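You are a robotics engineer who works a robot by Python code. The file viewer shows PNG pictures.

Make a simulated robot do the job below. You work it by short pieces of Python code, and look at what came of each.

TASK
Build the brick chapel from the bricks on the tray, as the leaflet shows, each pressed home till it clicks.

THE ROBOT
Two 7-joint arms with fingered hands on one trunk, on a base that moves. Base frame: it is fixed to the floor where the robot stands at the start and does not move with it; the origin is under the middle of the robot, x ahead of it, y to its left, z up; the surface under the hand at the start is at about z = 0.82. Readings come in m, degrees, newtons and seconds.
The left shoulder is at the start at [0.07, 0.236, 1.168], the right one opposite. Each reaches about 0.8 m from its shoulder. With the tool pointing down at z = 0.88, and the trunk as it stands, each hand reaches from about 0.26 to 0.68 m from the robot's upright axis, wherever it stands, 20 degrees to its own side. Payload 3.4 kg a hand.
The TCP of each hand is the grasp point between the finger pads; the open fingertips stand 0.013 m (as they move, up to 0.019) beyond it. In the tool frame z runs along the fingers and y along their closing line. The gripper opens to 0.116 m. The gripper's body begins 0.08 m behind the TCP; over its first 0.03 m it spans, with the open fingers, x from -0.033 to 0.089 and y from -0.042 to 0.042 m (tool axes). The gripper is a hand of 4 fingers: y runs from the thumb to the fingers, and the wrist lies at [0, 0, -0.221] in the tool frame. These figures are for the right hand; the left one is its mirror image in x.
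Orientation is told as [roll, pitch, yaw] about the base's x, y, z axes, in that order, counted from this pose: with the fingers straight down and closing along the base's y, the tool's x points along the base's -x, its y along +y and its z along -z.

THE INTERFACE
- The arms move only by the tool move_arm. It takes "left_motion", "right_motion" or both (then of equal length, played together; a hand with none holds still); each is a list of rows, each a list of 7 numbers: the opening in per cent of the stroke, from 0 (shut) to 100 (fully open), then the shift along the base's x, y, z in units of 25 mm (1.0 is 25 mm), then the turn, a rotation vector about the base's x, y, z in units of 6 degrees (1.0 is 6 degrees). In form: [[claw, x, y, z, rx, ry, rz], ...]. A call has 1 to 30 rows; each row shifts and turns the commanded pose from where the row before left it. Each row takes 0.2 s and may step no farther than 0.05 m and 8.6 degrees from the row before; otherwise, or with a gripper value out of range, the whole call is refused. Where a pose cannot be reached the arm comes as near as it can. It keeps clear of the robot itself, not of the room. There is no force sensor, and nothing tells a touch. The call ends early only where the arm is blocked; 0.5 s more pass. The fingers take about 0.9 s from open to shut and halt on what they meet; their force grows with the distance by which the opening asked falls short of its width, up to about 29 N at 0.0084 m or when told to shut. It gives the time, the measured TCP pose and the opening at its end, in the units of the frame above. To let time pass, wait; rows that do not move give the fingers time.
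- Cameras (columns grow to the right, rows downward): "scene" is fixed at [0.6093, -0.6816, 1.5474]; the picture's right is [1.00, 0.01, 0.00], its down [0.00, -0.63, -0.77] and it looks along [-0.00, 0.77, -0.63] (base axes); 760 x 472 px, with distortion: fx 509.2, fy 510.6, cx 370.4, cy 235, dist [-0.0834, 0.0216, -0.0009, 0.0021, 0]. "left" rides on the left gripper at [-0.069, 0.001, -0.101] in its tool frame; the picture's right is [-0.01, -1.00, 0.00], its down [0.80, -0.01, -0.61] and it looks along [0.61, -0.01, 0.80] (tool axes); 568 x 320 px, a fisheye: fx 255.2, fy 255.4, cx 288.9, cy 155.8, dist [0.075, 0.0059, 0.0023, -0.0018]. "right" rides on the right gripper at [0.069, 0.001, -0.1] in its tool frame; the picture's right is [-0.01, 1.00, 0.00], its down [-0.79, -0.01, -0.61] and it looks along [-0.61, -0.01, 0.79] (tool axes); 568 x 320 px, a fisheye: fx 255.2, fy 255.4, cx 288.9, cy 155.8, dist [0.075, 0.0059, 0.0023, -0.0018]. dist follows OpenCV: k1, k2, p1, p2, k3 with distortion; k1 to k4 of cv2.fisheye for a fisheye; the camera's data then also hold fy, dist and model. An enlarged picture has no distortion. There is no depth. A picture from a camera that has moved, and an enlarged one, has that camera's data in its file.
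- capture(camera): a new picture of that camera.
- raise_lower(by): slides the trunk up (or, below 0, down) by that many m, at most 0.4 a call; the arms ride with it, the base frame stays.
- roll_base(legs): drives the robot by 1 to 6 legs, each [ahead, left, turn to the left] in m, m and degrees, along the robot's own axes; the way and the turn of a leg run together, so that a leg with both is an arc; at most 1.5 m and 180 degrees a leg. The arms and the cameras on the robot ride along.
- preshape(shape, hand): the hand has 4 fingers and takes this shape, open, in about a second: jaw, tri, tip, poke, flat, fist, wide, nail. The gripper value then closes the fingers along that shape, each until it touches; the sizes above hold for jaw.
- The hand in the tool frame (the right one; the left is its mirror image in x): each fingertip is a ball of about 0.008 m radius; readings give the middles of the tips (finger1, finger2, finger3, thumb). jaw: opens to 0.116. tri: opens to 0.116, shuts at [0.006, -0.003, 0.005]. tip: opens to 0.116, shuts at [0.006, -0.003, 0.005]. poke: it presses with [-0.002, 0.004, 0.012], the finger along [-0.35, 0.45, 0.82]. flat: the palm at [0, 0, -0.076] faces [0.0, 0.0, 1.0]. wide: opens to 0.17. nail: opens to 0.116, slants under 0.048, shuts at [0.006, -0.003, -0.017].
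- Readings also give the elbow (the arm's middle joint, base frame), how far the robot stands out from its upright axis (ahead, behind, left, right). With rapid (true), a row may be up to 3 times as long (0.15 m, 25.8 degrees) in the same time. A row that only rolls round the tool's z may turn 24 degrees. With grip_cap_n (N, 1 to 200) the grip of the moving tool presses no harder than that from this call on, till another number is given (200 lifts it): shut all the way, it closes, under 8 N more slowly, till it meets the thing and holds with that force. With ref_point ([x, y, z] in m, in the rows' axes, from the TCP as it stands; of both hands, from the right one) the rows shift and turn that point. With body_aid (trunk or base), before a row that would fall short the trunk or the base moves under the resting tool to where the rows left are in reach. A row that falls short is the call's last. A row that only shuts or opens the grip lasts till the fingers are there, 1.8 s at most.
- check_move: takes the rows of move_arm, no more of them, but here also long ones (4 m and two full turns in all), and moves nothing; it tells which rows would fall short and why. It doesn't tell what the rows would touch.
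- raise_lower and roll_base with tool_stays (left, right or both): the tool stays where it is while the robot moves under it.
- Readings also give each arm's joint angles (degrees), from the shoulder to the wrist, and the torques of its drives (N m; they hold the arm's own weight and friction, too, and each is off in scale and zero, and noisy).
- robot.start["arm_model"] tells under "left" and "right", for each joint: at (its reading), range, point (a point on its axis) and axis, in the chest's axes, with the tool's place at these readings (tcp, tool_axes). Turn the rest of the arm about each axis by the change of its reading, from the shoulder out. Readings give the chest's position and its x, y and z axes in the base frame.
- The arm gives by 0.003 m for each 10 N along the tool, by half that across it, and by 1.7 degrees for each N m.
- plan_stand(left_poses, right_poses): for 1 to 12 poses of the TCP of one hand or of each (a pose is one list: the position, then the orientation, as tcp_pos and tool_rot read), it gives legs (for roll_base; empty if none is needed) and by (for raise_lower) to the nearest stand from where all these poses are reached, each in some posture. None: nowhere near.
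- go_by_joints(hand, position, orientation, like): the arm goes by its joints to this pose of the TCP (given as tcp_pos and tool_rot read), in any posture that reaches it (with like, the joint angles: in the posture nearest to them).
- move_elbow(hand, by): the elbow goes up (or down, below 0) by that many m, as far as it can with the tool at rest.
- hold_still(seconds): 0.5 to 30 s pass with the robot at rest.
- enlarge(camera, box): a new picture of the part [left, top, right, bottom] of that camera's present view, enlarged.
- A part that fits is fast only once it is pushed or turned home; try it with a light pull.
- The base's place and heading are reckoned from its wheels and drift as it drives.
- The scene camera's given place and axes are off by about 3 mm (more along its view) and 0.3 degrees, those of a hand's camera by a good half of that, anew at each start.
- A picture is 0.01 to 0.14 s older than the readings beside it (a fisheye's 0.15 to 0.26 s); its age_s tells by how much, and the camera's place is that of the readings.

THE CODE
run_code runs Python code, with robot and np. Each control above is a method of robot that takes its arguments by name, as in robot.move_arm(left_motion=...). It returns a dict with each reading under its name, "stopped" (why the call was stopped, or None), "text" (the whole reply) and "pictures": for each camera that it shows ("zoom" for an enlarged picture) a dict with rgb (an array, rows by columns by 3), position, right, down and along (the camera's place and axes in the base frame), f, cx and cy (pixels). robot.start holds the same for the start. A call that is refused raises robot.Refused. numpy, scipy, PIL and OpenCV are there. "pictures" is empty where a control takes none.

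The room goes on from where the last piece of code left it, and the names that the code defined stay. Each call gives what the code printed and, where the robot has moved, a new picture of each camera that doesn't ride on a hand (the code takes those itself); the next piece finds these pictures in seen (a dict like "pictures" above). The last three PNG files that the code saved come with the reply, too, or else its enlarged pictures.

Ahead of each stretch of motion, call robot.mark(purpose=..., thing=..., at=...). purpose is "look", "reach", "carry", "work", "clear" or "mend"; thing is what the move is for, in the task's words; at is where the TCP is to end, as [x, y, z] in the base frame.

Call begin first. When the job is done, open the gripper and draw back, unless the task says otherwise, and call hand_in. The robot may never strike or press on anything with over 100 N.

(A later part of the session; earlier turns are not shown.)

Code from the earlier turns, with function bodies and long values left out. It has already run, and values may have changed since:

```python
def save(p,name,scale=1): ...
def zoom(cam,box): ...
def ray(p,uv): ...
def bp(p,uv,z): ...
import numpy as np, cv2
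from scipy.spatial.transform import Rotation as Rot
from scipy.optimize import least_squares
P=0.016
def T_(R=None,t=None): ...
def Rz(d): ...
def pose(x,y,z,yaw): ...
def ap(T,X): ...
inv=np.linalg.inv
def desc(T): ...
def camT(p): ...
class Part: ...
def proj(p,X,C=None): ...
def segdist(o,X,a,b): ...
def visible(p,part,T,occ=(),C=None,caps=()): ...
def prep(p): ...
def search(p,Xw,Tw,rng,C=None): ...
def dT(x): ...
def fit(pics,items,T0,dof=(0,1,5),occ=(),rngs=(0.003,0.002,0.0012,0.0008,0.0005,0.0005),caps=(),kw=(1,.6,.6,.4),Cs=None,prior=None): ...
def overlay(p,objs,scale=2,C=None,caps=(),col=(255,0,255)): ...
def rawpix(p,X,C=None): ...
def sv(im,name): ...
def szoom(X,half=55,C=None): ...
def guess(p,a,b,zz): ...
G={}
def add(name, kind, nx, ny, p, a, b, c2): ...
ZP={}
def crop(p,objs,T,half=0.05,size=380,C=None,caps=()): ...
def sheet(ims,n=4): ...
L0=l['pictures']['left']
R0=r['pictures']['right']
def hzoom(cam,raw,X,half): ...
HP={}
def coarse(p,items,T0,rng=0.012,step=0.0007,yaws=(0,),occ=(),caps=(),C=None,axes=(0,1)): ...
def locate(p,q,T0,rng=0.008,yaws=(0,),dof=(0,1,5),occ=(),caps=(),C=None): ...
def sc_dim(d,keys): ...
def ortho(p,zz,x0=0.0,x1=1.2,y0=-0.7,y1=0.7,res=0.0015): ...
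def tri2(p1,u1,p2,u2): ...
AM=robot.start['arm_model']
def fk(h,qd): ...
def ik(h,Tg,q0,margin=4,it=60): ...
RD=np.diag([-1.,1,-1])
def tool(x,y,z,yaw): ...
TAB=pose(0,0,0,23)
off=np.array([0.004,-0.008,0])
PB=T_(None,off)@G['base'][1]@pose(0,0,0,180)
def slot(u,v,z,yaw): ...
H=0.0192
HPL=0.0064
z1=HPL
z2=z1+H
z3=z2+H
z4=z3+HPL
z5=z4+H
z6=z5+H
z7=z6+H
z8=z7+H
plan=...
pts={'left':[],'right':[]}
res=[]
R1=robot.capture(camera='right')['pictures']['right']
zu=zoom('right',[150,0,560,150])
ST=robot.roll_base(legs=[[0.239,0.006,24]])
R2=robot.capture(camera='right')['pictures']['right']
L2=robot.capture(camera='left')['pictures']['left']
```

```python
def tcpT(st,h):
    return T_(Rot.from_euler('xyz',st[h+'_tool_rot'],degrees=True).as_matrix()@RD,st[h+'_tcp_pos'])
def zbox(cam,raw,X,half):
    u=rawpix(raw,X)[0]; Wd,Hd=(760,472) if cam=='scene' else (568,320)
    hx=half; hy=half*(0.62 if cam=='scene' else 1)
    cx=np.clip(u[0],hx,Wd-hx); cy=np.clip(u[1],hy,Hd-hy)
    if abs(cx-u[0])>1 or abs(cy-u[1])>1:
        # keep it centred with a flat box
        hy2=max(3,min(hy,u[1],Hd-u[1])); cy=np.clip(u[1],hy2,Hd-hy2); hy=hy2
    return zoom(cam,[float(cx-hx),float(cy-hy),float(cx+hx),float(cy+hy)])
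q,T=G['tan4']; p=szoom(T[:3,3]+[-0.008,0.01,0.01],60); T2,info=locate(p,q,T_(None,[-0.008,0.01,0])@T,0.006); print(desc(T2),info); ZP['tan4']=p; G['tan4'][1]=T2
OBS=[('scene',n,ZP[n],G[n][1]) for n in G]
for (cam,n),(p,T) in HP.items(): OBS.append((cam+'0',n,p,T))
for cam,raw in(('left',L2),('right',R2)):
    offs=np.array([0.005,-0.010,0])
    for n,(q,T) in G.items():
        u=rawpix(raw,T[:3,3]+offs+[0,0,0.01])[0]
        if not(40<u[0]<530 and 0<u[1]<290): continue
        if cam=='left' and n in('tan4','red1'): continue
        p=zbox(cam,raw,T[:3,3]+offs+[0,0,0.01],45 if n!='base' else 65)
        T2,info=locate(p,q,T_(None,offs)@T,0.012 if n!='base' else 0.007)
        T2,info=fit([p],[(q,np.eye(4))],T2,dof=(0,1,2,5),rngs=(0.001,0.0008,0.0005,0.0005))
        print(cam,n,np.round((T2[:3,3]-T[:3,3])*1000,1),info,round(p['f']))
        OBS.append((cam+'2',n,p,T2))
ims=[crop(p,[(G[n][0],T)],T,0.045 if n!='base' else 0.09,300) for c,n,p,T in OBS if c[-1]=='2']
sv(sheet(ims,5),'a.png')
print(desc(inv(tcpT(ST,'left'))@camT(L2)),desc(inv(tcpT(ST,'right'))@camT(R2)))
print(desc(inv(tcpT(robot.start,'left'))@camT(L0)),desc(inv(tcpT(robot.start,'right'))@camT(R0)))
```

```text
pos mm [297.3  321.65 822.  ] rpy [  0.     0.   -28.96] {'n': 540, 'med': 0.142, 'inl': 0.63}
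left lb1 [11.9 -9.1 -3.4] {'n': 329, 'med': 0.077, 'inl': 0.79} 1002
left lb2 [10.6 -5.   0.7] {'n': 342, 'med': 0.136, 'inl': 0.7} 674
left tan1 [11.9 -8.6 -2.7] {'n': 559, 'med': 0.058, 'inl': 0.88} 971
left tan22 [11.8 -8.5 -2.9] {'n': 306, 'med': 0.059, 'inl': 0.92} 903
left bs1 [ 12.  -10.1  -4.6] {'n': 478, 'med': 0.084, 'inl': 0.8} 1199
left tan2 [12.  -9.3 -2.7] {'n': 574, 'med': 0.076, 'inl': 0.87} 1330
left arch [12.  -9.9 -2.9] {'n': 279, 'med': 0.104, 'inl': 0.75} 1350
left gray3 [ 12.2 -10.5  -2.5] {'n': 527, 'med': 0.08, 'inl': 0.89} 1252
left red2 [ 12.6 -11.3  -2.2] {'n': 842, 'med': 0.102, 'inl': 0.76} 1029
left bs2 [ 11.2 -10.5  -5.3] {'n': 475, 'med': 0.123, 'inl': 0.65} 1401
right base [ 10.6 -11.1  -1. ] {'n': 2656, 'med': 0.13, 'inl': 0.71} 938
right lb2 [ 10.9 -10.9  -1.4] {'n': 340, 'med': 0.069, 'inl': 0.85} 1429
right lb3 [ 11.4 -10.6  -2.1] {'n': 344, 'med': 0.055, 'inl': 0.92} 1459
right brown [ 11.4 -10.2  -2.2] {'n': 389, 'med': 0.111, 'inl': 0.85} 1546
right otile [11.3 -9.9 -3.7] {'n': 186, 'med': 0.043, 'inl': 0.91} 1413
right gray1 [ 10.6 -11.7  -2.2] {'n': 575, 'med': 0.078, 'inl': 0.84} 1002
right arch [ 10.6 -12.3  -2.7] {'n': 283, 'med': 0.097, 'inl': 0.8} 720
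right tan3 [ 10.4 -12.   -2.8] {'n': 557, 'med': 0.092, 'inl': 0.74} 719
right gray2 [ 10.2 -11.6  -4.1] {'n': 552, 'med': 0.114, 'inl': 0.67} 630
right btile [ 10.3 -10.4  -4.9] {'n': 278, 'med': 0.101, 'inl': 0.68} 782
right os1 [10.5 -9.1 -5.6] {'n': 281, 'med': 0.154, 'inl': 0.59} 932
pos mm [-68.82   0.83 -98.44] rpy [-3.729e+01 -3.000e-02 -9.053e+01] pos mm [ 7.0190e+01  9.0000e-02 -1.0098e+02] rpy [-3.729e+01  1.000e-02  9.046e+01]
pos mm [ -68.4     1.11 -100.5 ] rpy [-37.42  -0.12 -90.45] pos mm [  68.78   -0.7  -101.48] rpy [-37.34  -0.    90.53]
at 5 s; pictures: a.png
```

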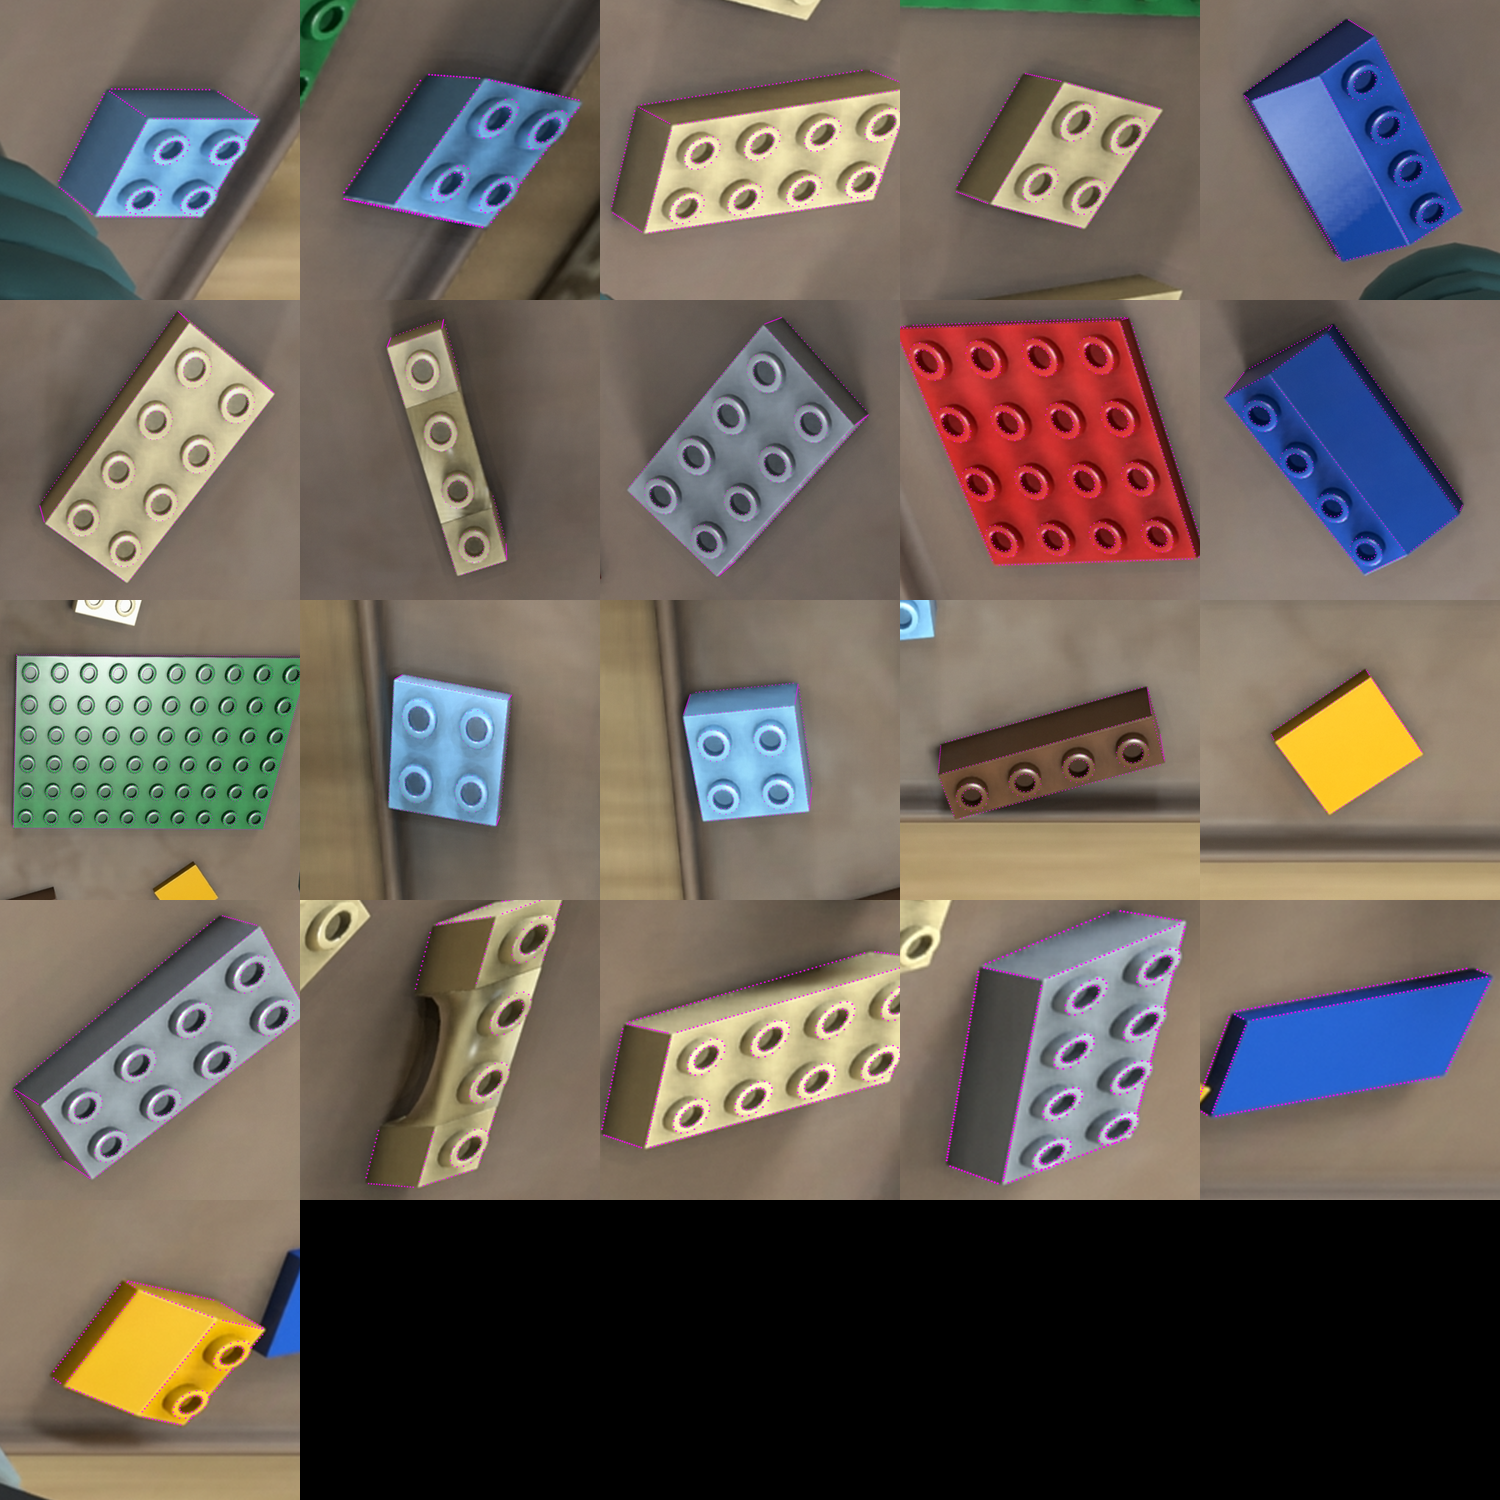

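```python
def edge_obs(p,q,T,rng=0.0005,occ=(),caps=(),C=None,kw=(1,.5,.7,.25)):
    v=visible(p,q,T,occ,C,caps)
    if v.sum()<5: return None
    X=q.X[v]; m,nr,w,sc=search(p,ap(T,X),q.Tn[v]@T[:3,:3].T,rng,C)
    w=w*np.array(kw)[q.K[v]]; g=w>0.05
    return dict(X=X[g],m=m[g],nr=nr[g],w=w[g],sc=sc[g],K=dict(f=p['f'],cx=p['cx'],cy=p['cy']))
OB=[(c,n,p,T) for c,n,p,T in OBS if not(c=='left2' and n=='lb2') and not(c=='right0' and n in('os1',))]
E=[]
for c,n,p,T in OB:
    T2,info=fit([p],[(G[n][0],np.eye(4))],T,dof=(0,1,2,5),rngs=(0.0007,0.0005,0.0005))
    E.append((c,n,edge_obs(p,G[n][0],T2)))
cams=sorted(set(c for c,_,_ in E)); C0={c:camT(p) for c,n,p,T in OB}
names=list(G)
OFF=T_(None,[0.011,-0.010,-0.002])
B0={n:OFF@G[n][1] for n in names}
C0s=dict(C0); C0s['scene']=OFF@C0['scene']
for c in('left0','right0'): C0s[c]=T_(None,[0.005,0,0])@C0[c]
def unpack(y):
    Cs={c:C0s[c]@dT(y[6*i:6*i+6]*1e-3) for i,c in enumerate(cams)}
    o=6*len(cams)
    Bs={n:B0[n]@pose(y[o+3*i]*1e-3,y[o+3*i+1]*1e-3,0,y[o+3*i+2]) for i,n in enumerate(names)}
    return Cs,Bs
def resb(y):
    Cs,Bs=unpack(y); R=[]
    for c,n,e in E:
        R.append(((proj(e['K'],ap(Bs[n],e['X']),Cs[c])-e['m'])*e['nr']).sum(1)*np.sqrt(e['w']))
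    i=names.index('base'); o=6*len(cams)
    R.append(y[o+3*i:o+3*i+3]*10)
    return np.concatenate(R)
y=np.zeros(6*len(cams)+3*len(names))
s_=least_squares(resb,y,loss='soft_l1',f_scale=3,max_nfev=15)
s_=least_squares(resb,s_.x,loss='cauchy',f_scale=0.5,max_nfev=15)
Cs,Bs=unpack(s_.x); print(np.median(np.abs(s_.fun)))
for c in cams: print(c,'true vs stated (world):',np.round((Cs[c][:3,3]-C0[c][:3,3])*1000,2),np.round(Rot.from_matrix(Cs[c][:3,:3]@C0[c][:3,:3].T).as_rotvec(degrees=True),2))
for n in names: print(n,desc(Bs[n]),np.round((Bs[n][:3,3]-B0[n][:3,3])*1000,1))
for c,n,e in E:
    r_=((proj(e['K'],ap(Bs[n],e['X']),Cs[c])-e['m'])*e['nr']).sum(1)
    if np.median(np.abs(r_))>0.45: print(c,n,np.median(np.abs(r_)))
```

```text
0.24028215496820007
left0 true vs stated (world): [ 4.59  1.37 -0.61] [-0.39 -0.14  0.25]
left2 true vs stated (world): [-0.01 -1.47  0.21] [-0.02  0.03 -0.11]
right0 true vs stated (world): [ 5.41 -1.08 -2.73] [ 0.24 -0.05  0.03]
right2 true vs stated (world): [ 0.38 -0.66 -1.74] [ 0.29  0.05 -0.16]
scene true vs stated (world): [ 7.68 -7.45 -2.48] [-0.11 -0.19 -0.11]
base pos mm [730.92 -41.96 820.  ] rpy [  0.     0.   112.96] [-0. -0.  0.]
red1 pos mm [ 500.2  -145.57  820.  ] rpy [ 0.    0.   22.96] [0.3 0.  0. ]
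lb1 pos mm [ 573.56 -233.83  820.  ] rpy [ 0.    0.   24.16] [-0.   0.4  0. ]
lb2 pos mm [ 732.13 -182.82  820.  ] rpy [ 0.    0.   14.46] [-0.2  0.3  0. ]
lb3 pos mm [ 830.73 -139.86  820.  ] rpy [ 0.    0.   28.75] [-0.2  0.2  0. ]
tan1 pos mm [ 625.71 -147.38  820.  ] rpy [  0.     0.   123.69] [0.  0.1 0. ]
tan22 pos mm [ 668.55 -104.12  820.  ] rpy [ 0.    0.   12.44] [-0.  0.  0.]
brown pos mm [861.28 -72.65 820.  ] rpy [  0.     0.   130.38] [-0.1  0.2  0. ]
bs1 pos mm [579.56 -61.56 820.  ] rpy [   0.      0.   -114.89] [ 0.4 -0.2  0. ]
otile pos mm [802.22  31.33 820.  ] rpy [  0.     0.   -26.83] [ 0.1 -0.3  0. ]
gray1 pos mm [665.08  89.54 820.  ] rpy [  0.     0.   -19.78] [ 0.4 -0.8  0. ]
tan2 pos mm [555.74  68.98 820.  ] rpy [ 0.   0.  -9.5] [ 0.6 -0.8  0. ]
arch pos mm [532.22 147.67 820.  ] rpy [ 0.    0.   41.32] [ 0.9 -1.3  0. ]
tan3 pos mm [597.26 175.3  820.  ] rpy [  0.     0.   129.91] [ 0.7 -1.2  0. ]
gray2 pos mm [586.82 277.5  820.  ] rpy [ 0.    0.   50.57] [ 0.9 -1.9  0. ]
gray3 pos mm [495.14 265.4  820.  ] rpy [  0.     0.   -25.48] [ 1.3 -2.   0. ]
btile pos mm [668.1  301.37 820.  ] rpy [  0.     0.   125.63] [ 0.7 -1.8  0. ]
os1 pos mm [711.18 249.67 820.  ] rpy [ 0.    0.   11.35] [ 0.5 -1.3  0. ]
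os2 pos mm [589.6  438.81 820.  ] rpy [  0.    0.  127.7] [ 1.3 -2.9  0. ]
red2 pos mm [450.69 345.33 820.  ] rpy [ 0.    0.   26.27] [ 1.7 -2.7  0. ]
bs2 pos mm [379.13 220.89 820.  ] rpy [ 0.    0.   50.75] [ 1.8 -2.2  0. ]
tan4 pos mm [310.61 308.66 820.  ] rpy [  0.     0.   -29.05] [ 2.3 -3.   0. ]
scene bs1 0.4669634786297775
right0 btile 0.5185690736613386
left2 bs2 0.5725809549136367
right2 brown 0.5129131867488016
at 5 s; pictures: none, as the robot has not moved
```

```python
MAP={n:[G[n][0],Bs[n].copy()] for n in names}
ZT=0.820
PB=MAP['base'][1]@pose(0,0,0,180); MAP['base'][1]=PB
src3=r'''
def yawof(T): return np.degrees(np.arctan2(-T[1,0],-T[0,0]))
def chaikin(Pn,it=4):
    Pn=np.array(Pn,float)
    for _ in range(it):
        if len(Pn)<3: break
        Q=[Pn[0]]
        for i in range(len(Pn)-1):
            a,b=Pn[i],Pn[i+1]
            if i>0: Q.append(.75*a+.25*b)
            if i<len(Pn)-2: Q.append(.25*a+.75*b)
        Q.append(Pn[-1]);Pn=np.array(Q)
    return Pn
def traj(T0,T1,via=(),turn=None,win=(0,1),v=0.04,w=7.5,N=None,vend=0.008,v0=0.012):
    Pn=chaikin([T0[:3,3]]+list(via)+[T1[:3,3]])
    s=np.r_[0,np.cumsum(np.linalg.norm(np.diff(Pn,axis=0),axis=1)+1e-9)];L=s[-1]
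    u=np.linspace(0,1,600);pos=np.stack([np.interp(u*L,s,Pn[:,i]) for i in range(3)],1)
    dR=T1[:3,:3]@T0[:3,:3].T
    yw=np.degrees(np.arctan2(dR[1,0],dR[0,0]))
    if turn is not None: yw+=360*np.round((turn-yw)/360)
    rv=Rot.from_matrix(Rz(-yw)@dR).as_rotvec();ang=np.hypot(yw,np.degrees(np.linalg.norm(rv)))
    a=np.clip((u-win[0])/(win[1]-win[0]),0,1)
    if win!=(0,1): a=0.5*a+0.5*a*a*(3-2*a)
    d=u*L
    vl=np.minimum(v,np.minimum(np.sqrt(v0**2+2*0.014*d),np.sqrt(vend**2+2*0.009*(L-d))))[1:]
    wl=np.minimum(w,np.minimum(np.sqrt(9+2*3*a*ang),np.sqrt(9+2*3*(1-a)*ang)))[1:]
    c=np.r_[0,np.cumsum(np.maximum(np.diff(d)/vl,np.diff(a)*ang/wl)+1e-9)]
    n=max(int(np.ceil(c[-1])),N or 1);out=[]
    for k in range(1,n+1):
        uu=np.interp(c[-1]*k/n,c,u);aa=np.interp(uu,u,a)
        out.append(T_(Rz(yw*aa)@Rot.from_rotvec(rv*aa).as_matrix()@T0[:3,:3],[np.interp(uu,u,pos[:,i]) for i in range(3)]))
    return out
def torows(T0,Ts,ops):
    rows=[];Tp=T0
    for T,o in zip(Ts,ops):
        rows.append([float(np.clip(o/0.116*100,0,100))]+list((T[:3,3]-Tp[:3,3])/0.025)+list(Rot.from_matrix(T[:3,:3]@Tp[:3,:3].T).as_rotvec(degrees=True)/6));Tp=T
    return [[float(x) for x in r] for r in rows]
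def ramp(a,b,n,f0=0.0,f1=0.7):
    return list(a+(b-a)*np.clip(((np.arange(n)+1)/n-f0)/(f1-f0),0,1))
def build(mv):
    n=max(len(t[0]) for t in mv.values());kw={}
    for h,(Ts,ops) in mv.items():
        if np.isscalar(ops): ops=[ops]*len(Ts)
        Ts=list(Ts)+[Ts[-1]]*(n-len(Ts));ops=list(ops)+[ops[-1]]*(n-len(ops))
        kw[h+'_motion']=torows(CMD[h],Ts,ops)
    return kw,n
def check(mv):
    kw,n=build(mv)
    return robot.check_move(**{k:v[:30] for k,v in kw.items()})['text'].split('\n')[0]+' (%d rows)'%n
def run(mv,**extra):
    global ST
    kw,n=build(mv)
    for i in range(0,n,30):
        ST=robot.move_arm(**{k:v[i:i+30] for k,v in kw.items()},**extra)
        if ST['stopped']: print('STOPPED',ST['stopped']);print(ST['text']);raise RuntimeError('stopped')
    for h,(Ts,ops) in mv.items():
        CMD[h]=Ts[-1].copy();OP[h]=ops if np.isscalar(ops) else ops[-1]
        e=tcpT(ST,h)
        print(h,'t=%.1f'%ST['time'],'rows',n,'read-cmd mm',np.round((e[:3,3]-CMD[h][:3,3])*1000,1),'deg',np.round(Rot.from_matrix(e[:3,:3]@CMD[h][:3,:3].T).as_rotvec(degrees=True),1),'open',ST[h+'_opening'],'q',ST[h+'_joint angles'])
    extra_keys=[k for k in ST if k not in KEYS0]
    for k in extra_keys: print('NOTE',k,ST[k])
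    return ST
'''
open('mot.py','w').write(src3); exec(src3)
KEYS0=set(ST.keys())
HE0={'left':T_(Rot.from_euler('xyz',[-37.36,-0.07,-90.49],degrees=True).as_matrix(),[-0.069,0.001,-0.1006]),
     'right':T_(Rot.from_euler('xyz',[-37.32,0.0,90.49],degrees=True).as_matrix(),[0.069,0.0006,-0.1004])}
print(desc(camT(L2)@inv(HE0['left'])),desc(camT(R2)@inv(HE0['right'])))
CMD={'left':tool(0.5505,0.1454,1.1236,24.1),'right':tool(0.7415,-0.1353,1.1134,24.1)}
CMD['left'][:3,3]=(CMD['left'][:3,3]+(camT(L2)@inv(HE0['left']))[:3,3])/2
CMD['right'][:3,3]=(CMD['right'][:3,3]+(camT(R2)@inv(HE0['right']))[:3,3])/2
OP={'left':0.116,'right':0.116}
def byaw(T): return np.degrees(np.arctan2(T[1,0],T[0,0]))
Tb=MAP['gray2'][1]
Th=tool(Tb[0,3],Tb[1,3],ZT+0.065,byaw(Tb))
tl=traj(CMD['left'],Th,via=[Th[:3,3]+[0,0,0.08]],win=(0,0.85))
Tp=tool(0.58,-0.25,1.0,70)
tr=traj(CMD['right'],Tp,N=len(tl))
mv={'left':(tl,ramp(0.116,0.052,len(tl))),'right':(tr,0.116)}
print(check(mv))
```

```text
pos mm [ 550.57  145.11 1121.35] rpy [-1.7996e+02 -1.3000e-01 -1.5586e+02] pos mm [ 740.54 -136.23 1113.94] rpy [ 1.7999e+02 -1.3000e-01 -1.5597e+02]
right hand would fall short: row 9, 10 (row 9: joint 4 at its end (1 is at the shoulder); short by 0.009 m and 2.0 degrees; the last pose is in reach with the trunk moved by -0.05 m; with body_aid the robot looks for a place from which the rows are in reach) (10 rows)
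at 5 s; pictures: scene
```

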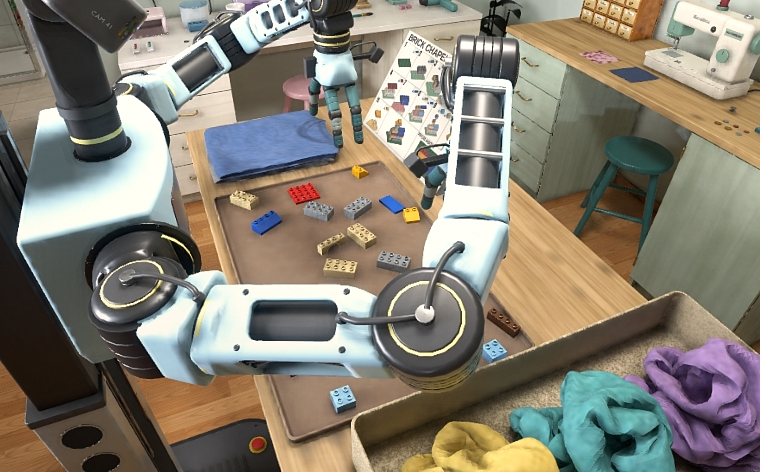

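```python
for q4 in (2,10,140,144):
    qq=list(AM['left']['at']); qq[3]=q4; _,pp,_=fk('left',qq); print(q4,np.linalg.norm(pp[5]-pp[1]))
Tp=tool(0.60,-0.24,1.0,70)
tr=traj(CMD['right'],Tp,N=len(tl))
mv={'left':(tl,ramp(0.116,0.052,len(tl))),'right':(tr,0.116)}
c=check(mv); print(c)
if c.startswith('every'):
    robot.mark(purpose='reach',thing='grey 2x4 brick',at=list(map(float,Th[:3,3])))
    run(mv); print(ST['text'])
    L3=robot.capture(camera='left')['pictures']['left']; save(L3,'l.png',2)
```

```text
2 0.5779398995231745
10 0.5798347747624908
140 0.2528094945085626
144 0.2345814647108649
every row is in reach (10 rows)
left t=7.8 rows 10 read-cmd mm [-0.1 -1.3  0.5] deg [ 0.1  0.2 -0.2] open 0.052 q [81.3, 53.9, -89.2, 94.6, -95.8, 84.2, -22.6]
right t=7.8 rows 10 read-cmd mm [-1.3  1.  -0.2] deg [-0.3  0.2 -0.2] open 0.116 q [92.6, 71.7, -79.5, 143.1, -79.0, 97.3, 116.4]
NOTE left joints allow a turn about the tool's z of [150.0, -190.0]
NOTE right joints allow a turn about the tool's z of [50.0, -290.0]
time: 7.8
left_tcp_pos: [0.5867, 0.2762, 0.8855]
left_tool_rot: [0.2, 0.0, 50.4]
left_opening: 0.052
left_shape: jaw
left_fingertips: [[-0.0186, 0.0342, 0.0045], [0.0187, 0.0342, 0.0046], [0.0187, -0.0343, 0.0052], [-0.0194, -0.0344, 0.0049]]
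left_joint angles: [81.3, 53.9, -89.2, 94.6, -95.8, 84.2, -22.6]
left_joint torques: [11.76, 1.22, 6.01, 0.97, -0.06, -0.07, -0.03]
left_elbow: [0.2854, 0.3373, 1.1401]
right_tcp_pos: [0.5987, -0.239, 0.9998]
right_tool_rot: [0.1, 0.4, 69.8]
right_opening: 0.116
right_shape: jaw
right_fingertips: [[0.0186, 0.0658, 0.0047], [-0.0187, 0.0658, 0.0054], [-0.0185, -0.0661, 0.0053], [0.0194, -0.0656, 0.0047]]
right_joint angles: [92.6, 71.7, -79.5, 143.1, -79.0, 97.3, 116.4]
right_joint torques: [7.98, -0.02, 5.41, -1.11, -0.04, 0.09, -0.04]
right_elbow: [0.6037, -0.5395, 1.1799]
left joints allow a turn about the tool's z of: [150.0, -190.0]
right joints allow a turn about the tool's z of: [50.0, -290.0]
trunk travel left (down, up): [-0.675, 0.265]
robot x, y, heading: [0.2356, -0.1688, 24.2]
stands out: [0.591, 0.263, 0.505, 0.547]
chest position: [0.238, -0.1681, 1.1691]
chest axes: [[0.9133, 0.4073, -0.0024], [-0.4073, 0.9133, 0.0], [0.0022, 0.001, 1.0]]
at 8 s; pictures: scene, l.png
```

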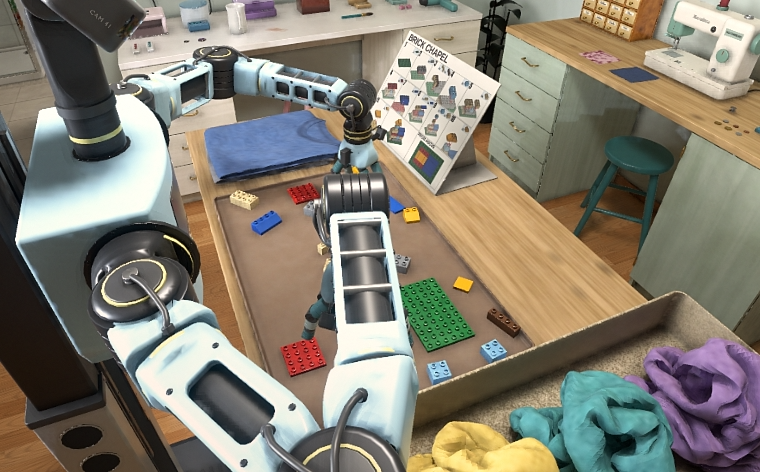

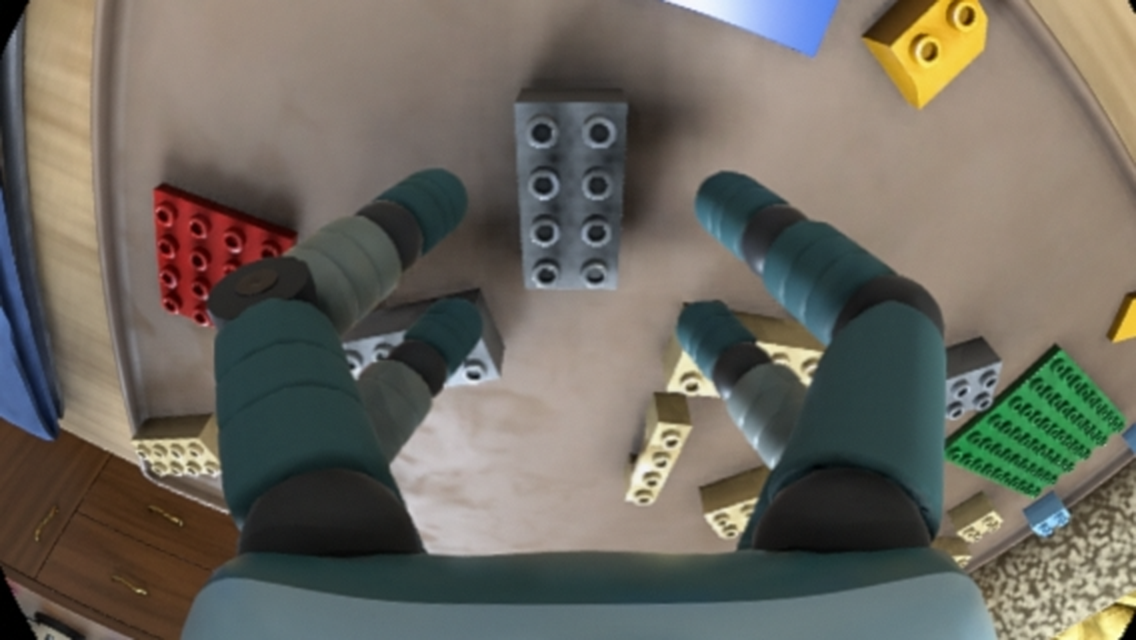

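```python
def toolpt(raw,h,uv,x):
    p=dict(raw); C=HE0[h]; p.update(position=C[:3,3],right=C[:3,0],down=C[:3,1],along=C[:3,2])
    d=ray(p,uv); return C[:3,3]+d*((x-C[0,3])/d[:,:1])
print(np.round(toolpt(L3,'left',np.array([[725,200],[775,243],[890,320],[845,520]])/2,-0.019),4))
print(np.round(toolpt(L2,'left',np.array([[850,208],[868,240],[905,325],[845,520]])/2,-0.019),4))
print(np.round(toolpt(L3,'left',np.array([[440,197],[388,238],[262,300],[330,520]])/2,-0.019),4))
```

```text
[[-0.019  -0.0345  0.0092]
 [-0.019  -0.0404 -0.0111]
 [-0.019  -0.0544 -0.0369]
 [-0.019  -0.0299 -0.0739]]
[[-0.019  -0.0677  0.0086]
 [-0.019  -0.0644 -0.0078]
 [-0.019  -0.0569 -0.0383]
 [-0.019  -0.0299 -0.0739]]
[[-0.019   0.0335  0.0094]
 [-0.019   0.0402 -0.0104]
 [-0.019   0.0586 -0.0323]
 [-0.019   0.0284 -0.074 ]]
at 8 s; pictures: none, as the robot has not moved
```

```python
src4=r'''
def fingercaps(h,Tt):
    caps=[]
    for t in np.array(ST[h+'_fingertips']):
        s=1 if len(caps)<6 else -1
        x0=0.019*np.sign(t[0]) if abs(t[0])>0.015 else None
        i=len(caps)//3; x0=[1,-1,-1,1][i]*0.019*(1 if h=='right' else -1)
        y=t[1]*s
        b=np.array([x0,s*0.03,-0.078]);k=np.array([x0+0.45*(t[0]-x0),s*(0.046+0.2*y),-0.036]);d=np.array([x0+0.8*(t[0]-x0),s*(y+0.006*(0.066-y)/0.032),t[2]-0.016])
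        caps+=[(ap(Tt,b),ap(Tt,k),0.014),(ap(Tt,k),ap(Tt,d),0.012),(ap(Tt,d),ap(Tt,t+[0,0,0.001]),0.0105)]
    return caps
def setcam(p,C):
    p.update(position=C[:3,3].copy(),right=C[:3,0].copy(),down=C[:3,1].copy(),along=C[:3,2].copy());return p
def zoom_on(h,raw,C,Xw,pad=8):
    u=rawpix(raw,Xw,C);lo=u.min(0)-pad;hi=u.max(0)+pad
    lo=np.maximum(lo,[20,0]);hi=np.minimum(hi,[548,320])
    c=(lo+hi)/2;half=max((hi-lo).max()/2,35)
    b=[max(c[0]-half,0),max(c[1]-half,0),min(c[0]+half,568),min(c[1]+half,320)]
    return setcam(zoom(h,[float(x) for x in b]),C)
def corners(q,T): return ap(T,np.vstack([q.verts,q.verts+[0,0,0.004]]))
def palm_ok(p,C,X): 
    Y=(X-C[:3,3])@C[:3,:3]; return Y[:,1]/Y[:,2]<0.48
def locmap(h,use=None,rng=0.004,maxd=0.3,held=None,show=None):
    raw=robot.capture(camera=h)['pictures'][h]
    Tt=CMD[h];C=Tt@HE[h];caps=fingercaps(h,Tt)
    pics=[];items=[]
    for n,(q,T) in MAP.items():
        if use is not None and n not in use: continue
        c=ap(T,[0,0,q.h]);Y=(c-C[:3,3])@C[:3,:3];u=rawpix(raw,c,C)[0]
        if np.linalg.norm(Y)>maxd or Y[2]<0.03 or not(70<u[0]<500 and -10<u[1]<260): continue
        p=zoom_on(h,raw,C,corners(q,T))
        v=visible(p,q,T,(),C,caps)&palm_ok(p,C,ap(T,q.X))
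        if v.sum()<80: continue
        pics.append(p);items.append((n,q,T))
    return raw,C,caps,pics,items
def solvecam(C,E,prior=0.02):
    def res(y):
        Ck=C@dT(y*1e-3)
        return np.concatenate([((proj(e['K'],e['Xw'],Ck)-e['m'])*e['nr']).sum(1)*np.sqrt(e['w']) for e in E]+[y*prior])
    s=least_squares(res,np.zeros(6),loss='soft_l1',f_scale=2,max_nfev=12)
    s=least_squares(res,s.x,loss='cauchy',f_scale=0.6,max_nfev=12)
    return C@dT(s.x*1e-3),float(np.median(np.abs(s.fun)))
def see(h,rng=0.004,maxd=0.3):
    raw,C,caps,pics,items=locmap(h,maxd=maxd)
    E=[];ims=[]
    for p,(n,q,T) in zip(pics,items):
        T2,info=locate(p,q,T,rng,caps=caps,dof=(0,1,2,5))
        e=edge_obs(p,q,T2,caps=caps)
        if e is None or info['inl']<0.55: print('  skip',n,info);continue
        e['Xw']=ap(T,e['X']);e['n']=n;E.append(e)
    C2,med=solvecam(C,E)
    LOG.append(dict(h=h,C=C2,cmd=CMD[h].copy(),read=tcpT(ST,h),stated=camT(raw),q=ST[h+'_joint angles']))
    Tt=C2@inv(HE[h]);D=Tt[:3,3]-CMD[h][:3,3]
    print('seen',[e['n'] for e in E],'med px %.2f'%med,'tcp-cmd mm',np.round(D*1000,2),'rot',np.round(Rot.from_matrix(Tt[:3,:3]@CMD[h][:3,:3].T).as_rotvec(degrees=True),2))
    return Tt,pics,items,C2,raw
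'''
open('loc.py','w').write(src4); exec(src4)
HE={k:v.copy() for k,v in HE0.items()}; LOG=[]
Tt,pics,items,C2,raw=see('left')
print(desc(inv(camT(raw))@C2))
Tt_r,pr,ir,C2r,rawr=see('right',maxd=0.4); print(desc(inv(camT(rawr))@C2r))
print(desc(inv(camT(L2))@Cs['left2']),desc(inv(camT(R2))@Cs['right2']))
caps=fingercaps('left',Tt)
sv(sheet([cv2.resize(overlay(p,[(q,T)],2,C2,caps),(500,500),interpolation=cv2.INTER_AREA) for p,(n,q,T) in zip(pics,items)],3),'a.png')
```

```text
seen ['gray1', 'arch', 'gray2', 'gray3', 'os1', 'red2'] med px 0.52 tcp-cmd mm [ 1.64 -2.22 -2.8 ] rot [-0.04  0.09 -0.15]
pos mm [ 0.71 -2.53  1.59] rpy [-0.13 -0.02 -0.05]
seen ['red1', 'lb1', 'lb2', 'tan1', 'tan22', 'bs1'] med px 0.31 tcp-cmd mm [-2.08 -0.37 -2.06] rot [-0.14  0.44 -0.35]
pos mm [ 0.01 -2.84  2.14] rpy [-0.1   0.11  0.2 ]
pos mm [1.33 0.62 0.21] rpy [-0.04 -0.06  0.09] pos mm [-0.75 -0.98  1.44] rpy [-0.07  0.13  0.3 ]
at 8 s; pictures: a.png
```

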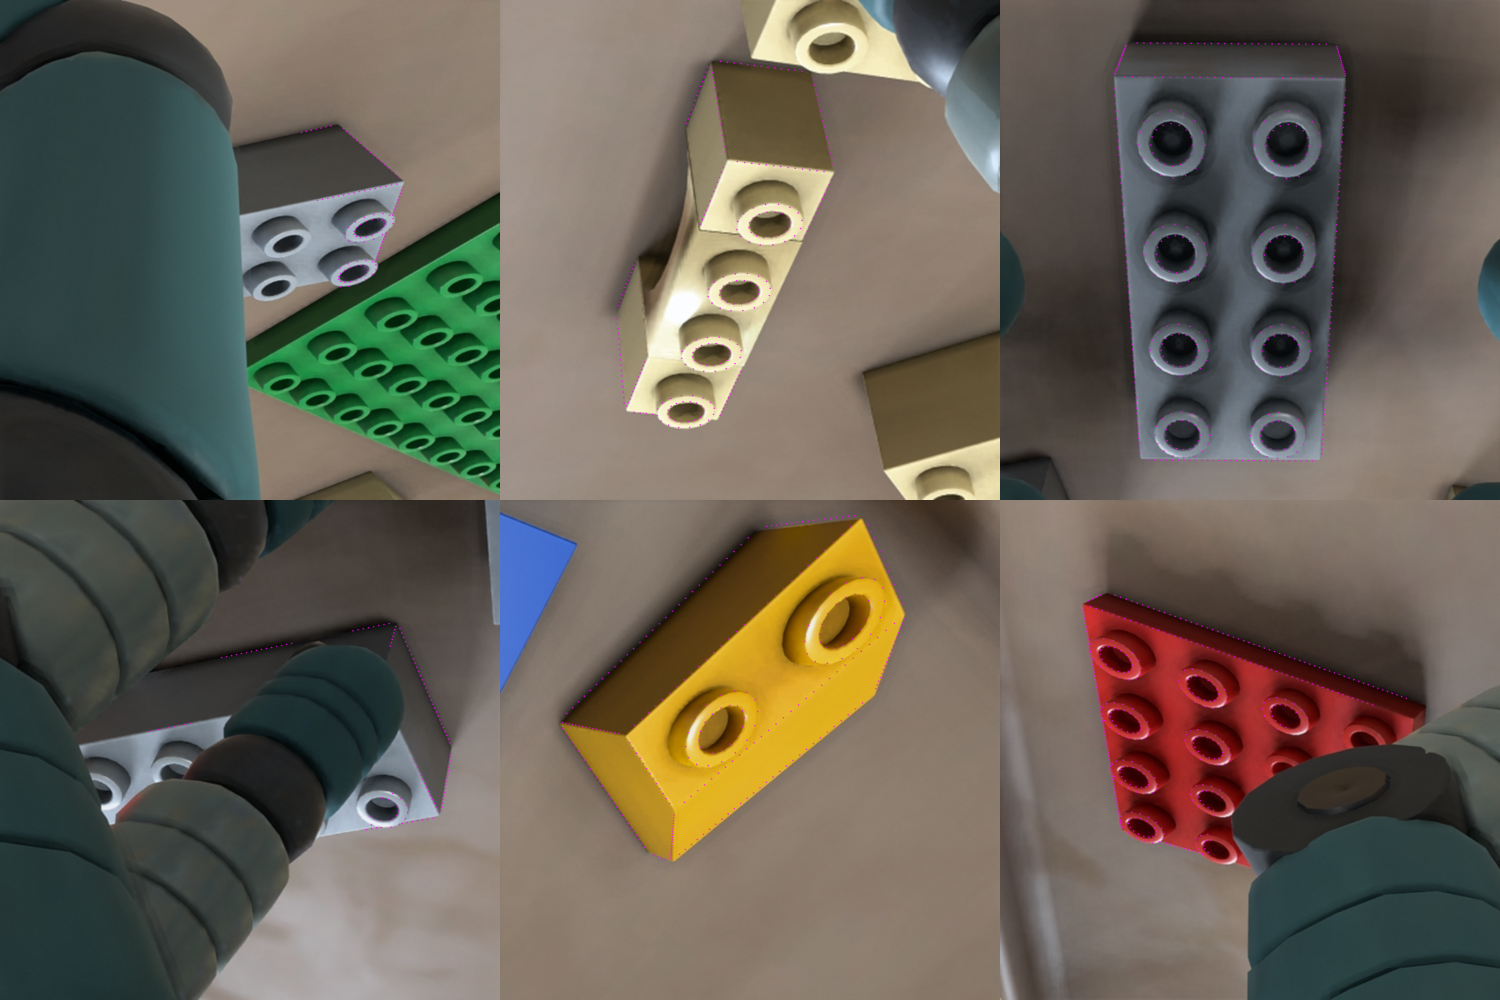

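```python
for n in MAP: MAP[n][1]=T_(None,[0,0,0.002])@MAP[n][1]
for e in LOG: e['C']=T_(None,[0,0,0.002])@e['C']
PB=MAP['base'][1]; ZT=0.822
Tt=T_(None,[0,0,0.002])@Tt
def corrected(h,Tnow,Tgoal,tilt=False):
    # command that moves the seen TCP Tnow to Tgoal
    dR=Tgoal[:3,:3]@Tnow[:3,:3].T
    if not tilt: dR=Rz(np.degrees(np.arctan2(dR[1,0],dR[0,0])))
    return T_(dR@CMD[h][:3,:3],CMD[h][:3,3]+Tgoal[:3,3]-Tnow[:3,3])
Tb=MAP['gray2'][1]
Tg=corrected('left',Tt,tool(Tb[0,3],Tb[1,3],ZT+0.0195,byaw(Tb)))
tl=traj(CMD['left'],Tg,via=[Tg[:3,3]+[0,0,0.02]],vend=0.005)
robot.mark(purpose='reach',thing='grey 2x4 brick',at=list(map(float,Tg[:3,3])))
run({'left':(tl+[Tg,Tg],[0.052]*(len(tl)+1)+[0.0])})
print(ST['left_fingertips'],ST['left_joint torques'])
raw=robot.capture(camera='left')['pictures']['left']; save(raw,'l.png',2)
```

```text
left t=10.4 rows 5 read-cmd mm [-0.5 -2.6  4.4] deg [ 0.1  0.  -0.2] open 0.018 q [79.8, 53.3, -93.5, 92.8, -96.9, 78.6, -23.1]
NOTE left joints allow a turn about the tool's z of [150.0, -190.0]
[[-0.0187, 0.0227, 0.0073], [0.0192, 0.0201, 0.0056], [0.0188, -0.0194, 0.0055], [-0.0191, -0.0183, 0.0063]] [7.79, 0.77, 2.96, 0.08, -0.25, -0.02, -0.15]
at 10 s; pictures: scene, l.png
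```

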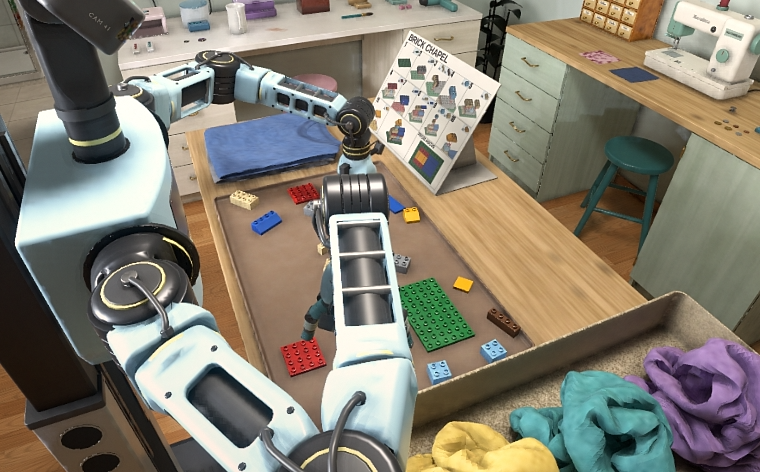

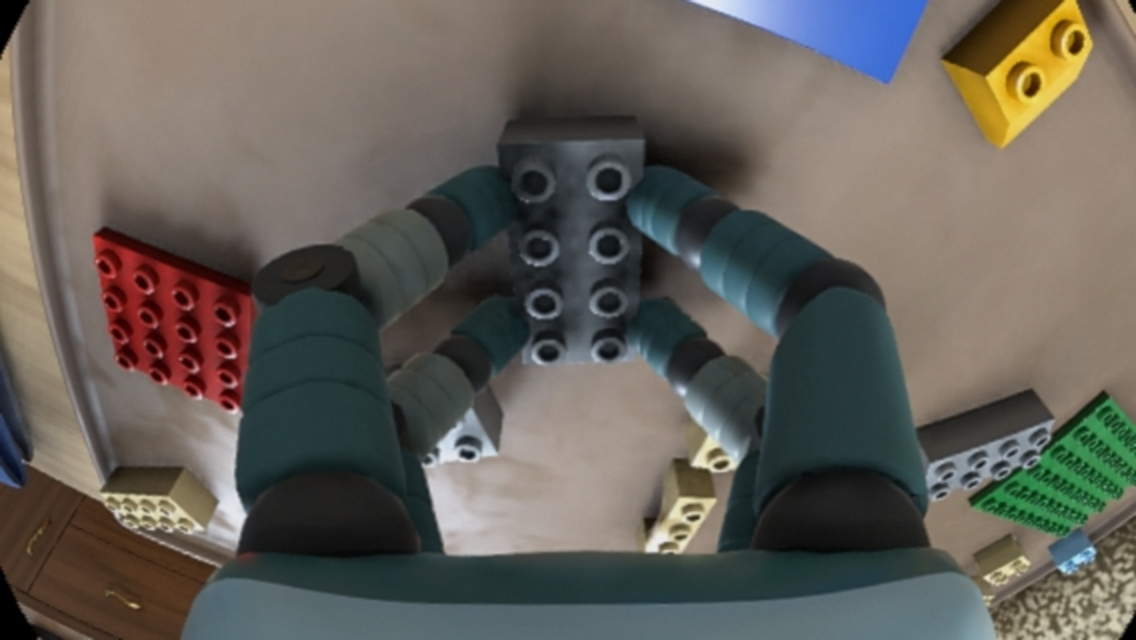

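```python
def heldfit(h,q,Tin,rng=0.004,yaws=(0,),dof=(0,1,2,3,4,5),raw=None):
    raw=raw or robot.capture(camera=h)['pictures'][h]
    C=HE[h]; caps=fingercaps(h,np.eye(4))
    p=zoom_on(h,raw,C,corners(q,Tin),pad=12)
    T=coarse(p,[(q,np.eye(4))],Tin,rng,yaws=yaws,caps=caps)
    T,info=fit([p],[(q,np.eye(4))],T,dof=dof,caps=caps,rngs=(0.002,0.0015,0.001,0.001,0.0007,0.0005,0.0004,0.0003,0.0003),kw=(1,.5,.8,.15))
    return T,info,p
q=MAP['gray2'][0]
Tin0=inv(tool(Tb[0,3],Tb[1,3],ZT+0.0195+0.004,byaw(Tb)))@Tb
Tin,info,p=heldfit('left',q,Tin0); print(desc(inv(T_(RD))@Tin),info)
sv(overlay(p,[(q,Tin)],2,caps=fingercaps('left',np.eye(4))),'a.png')
MAPg=MAP.pop('gray2')
Tt,pics,items,C2,raw=see('left',rng=0.006)
print(desc(Tt@Tin))
```

```text
pos mm [  1.77   1.07 -24.08] rpy [-0.07  0.43  2.45] {'n': 400, 'med': 0.048, 'inl': 0.91}
seen ['gray1', 'gray3', 'btile', 'red2'] med px 0.60 tcp-cmd mm [-0.51 -3.66  3.08] rot [ 0.73 -0.2  -0.48]
pos mm [585.06 278.4  821.33] rpy [ 0.2  -0.28 52.69]
at 10 s; pictures: a.png
```

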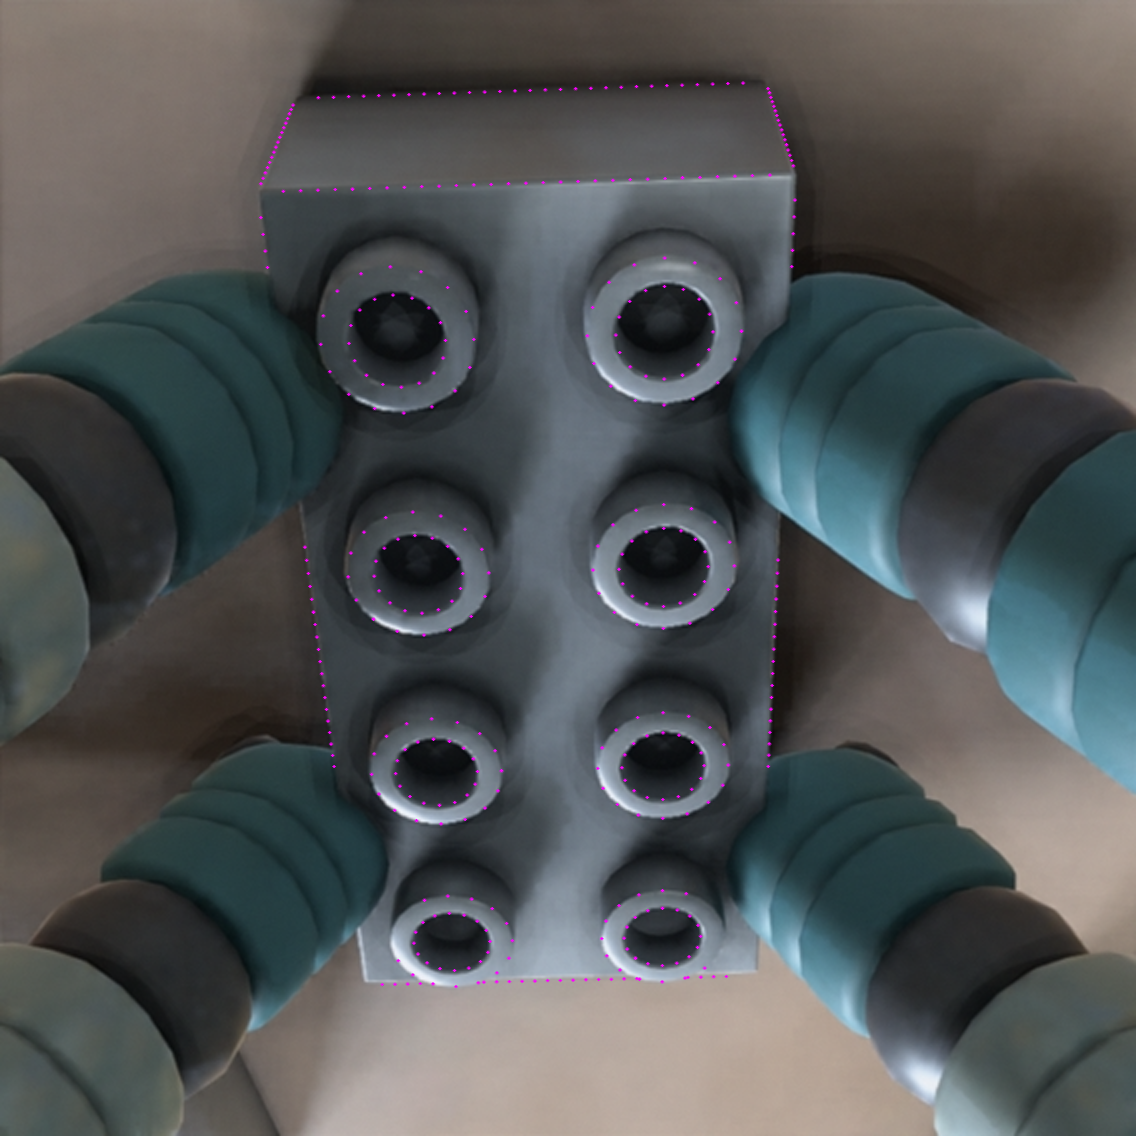

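```python
run({'left':([CMD['left']]*2,0.0)},grip_cap_n=12)
print(ST['left_fingertips'],ST['left_joint torques'])
Tin,info,p=heldfit('left',q,Tin); print(desc(inv(T_(RD))@Tin),info)
sv(overlay(p,[(q,Tin)],2,caps=fingercaps('left',np.eye(4))),'a.png')
KEYS0|={'left joints allow a turn about the tool\'s z of','right joints allow a turn about the tool\'s z of'}
```

```text
left t=11.4 rows 2 read-cmd mm [-2.2 -2.2  3. ] deg [ 0.2  0.1 -0.2] open 0.0191 q [79.6, 53.2, -93.6, 92.8, -97.1, 78.5, -23.0]
NOTE left joints allow a turn about the tool's z of [150.0, -190.0]
[[-0.019, 0.0206, 0.005], [0.0192, 0.0189, 0.005], [0.0192, -0.0165, 0.004], [-0.0193, -0.0148, 0.003]] [10.25, 0.78, 4.49, 0.15, -0.49, -0.22, -0.18]
pos mm [  1.67   1.18 -21.67] rpy [-0.54  0.47  2.33] {'n': 374, 'med': 0.055, 'inl': 0.91}
at 11 s; pictures: scene, a.png
```

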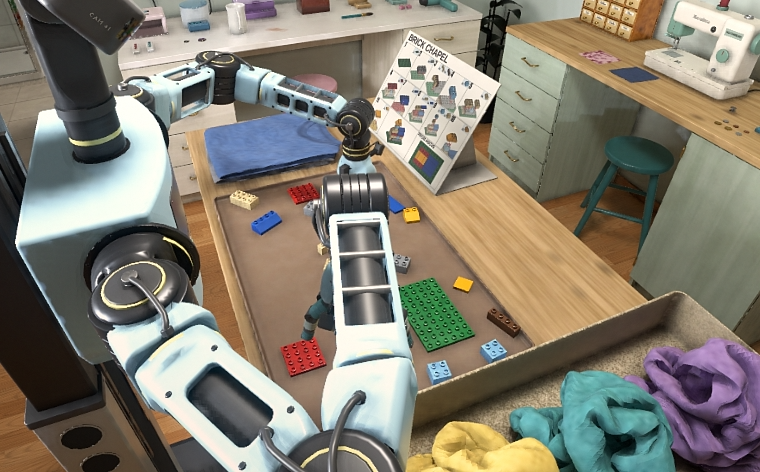

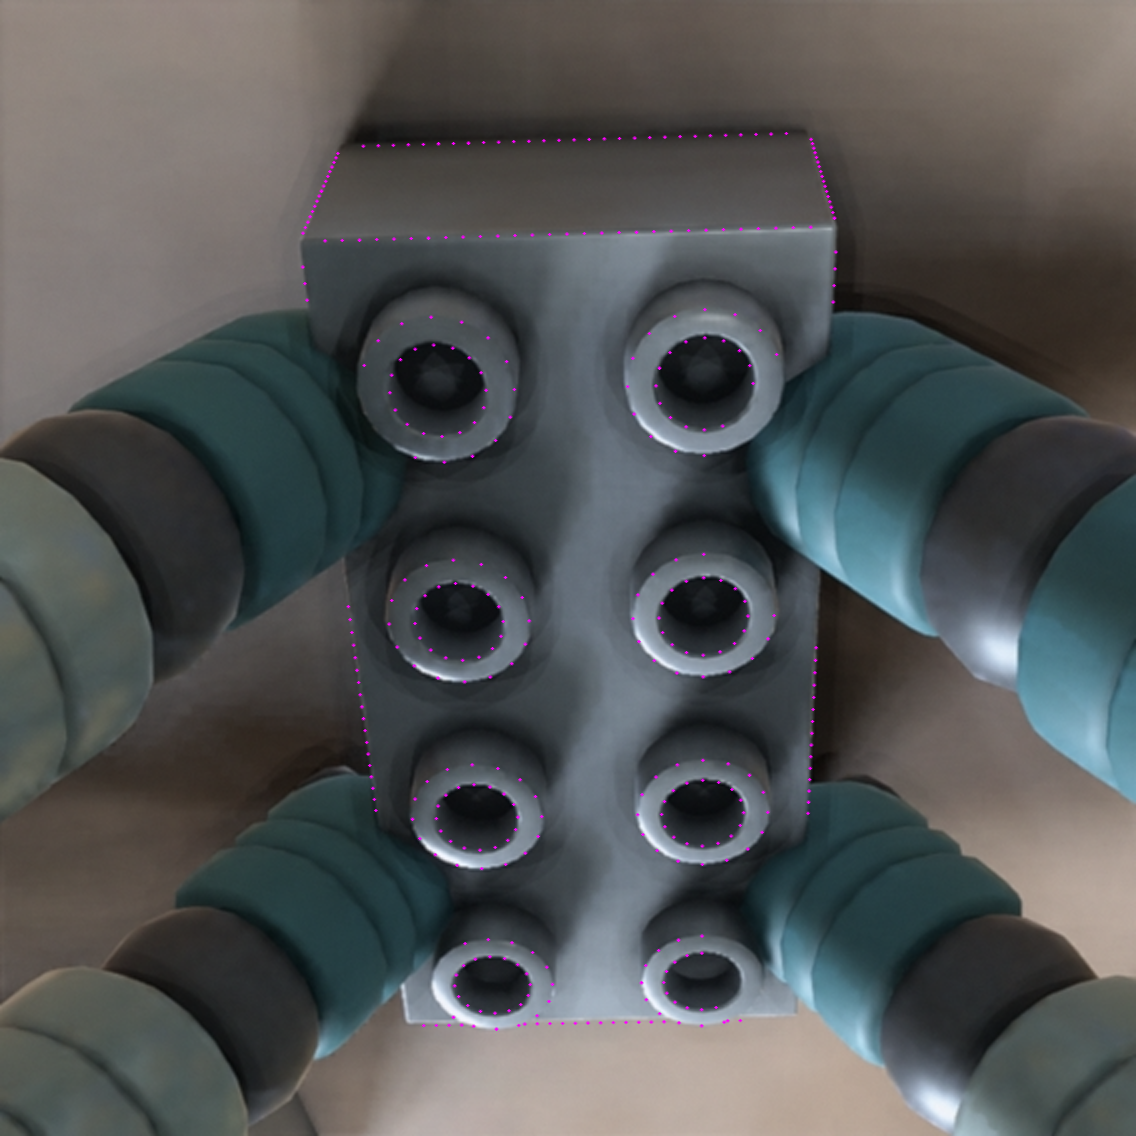

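```python
Tl=T_(None,[0,0,0.035])@CMD['left']
robot.mark(purpose='carry',thing='grey 2x4 brick',at=list(map(float,Tl[:3,3])))
run({'left':(traj(CMD['left'],Tl,v0=0.006),0.0)})
print(ST['left_fingertips'],ST['left_joint torques'])
raw=robot.capture(camera='left')['pictures']['left']; save(raw,'l.png',2)
Tin,info,p=heldfit('left',q,Tin,raw=raw); print(desc(inv(T_(RD))@Tin),info)
sv(overlay(p,[(q,Tin)],2,caps=fingercaps('left',np.eye(4))),'a.png')
```

```text
left t=12.5 rows 3 read-cmd mm [-1.7 -1.1  1.9] deg [ 0.1  0.1 -0.3] open 0.0185 q [82.6, 54.5, -91.6, 95.0, -95.2, 82.7, -22.8]
[[-0.019, 0.0206, 0.005], [0.0192, 0.0189, 0.005], [0.0192, -0.0165, 0.004], [-0.0193, -0.0148, 0.003]] [12.26, 0.59, 6.17, 0.37, -0.01, -0.02, -0.09]
pos mm [  1.57   1.73 -21.28] rpy [-0.33  0.51  2.37] {'n': 367, 'med': 0.062, 'inl': 0.84}
at 12 s; pictures: scene, l.png, a.png
```

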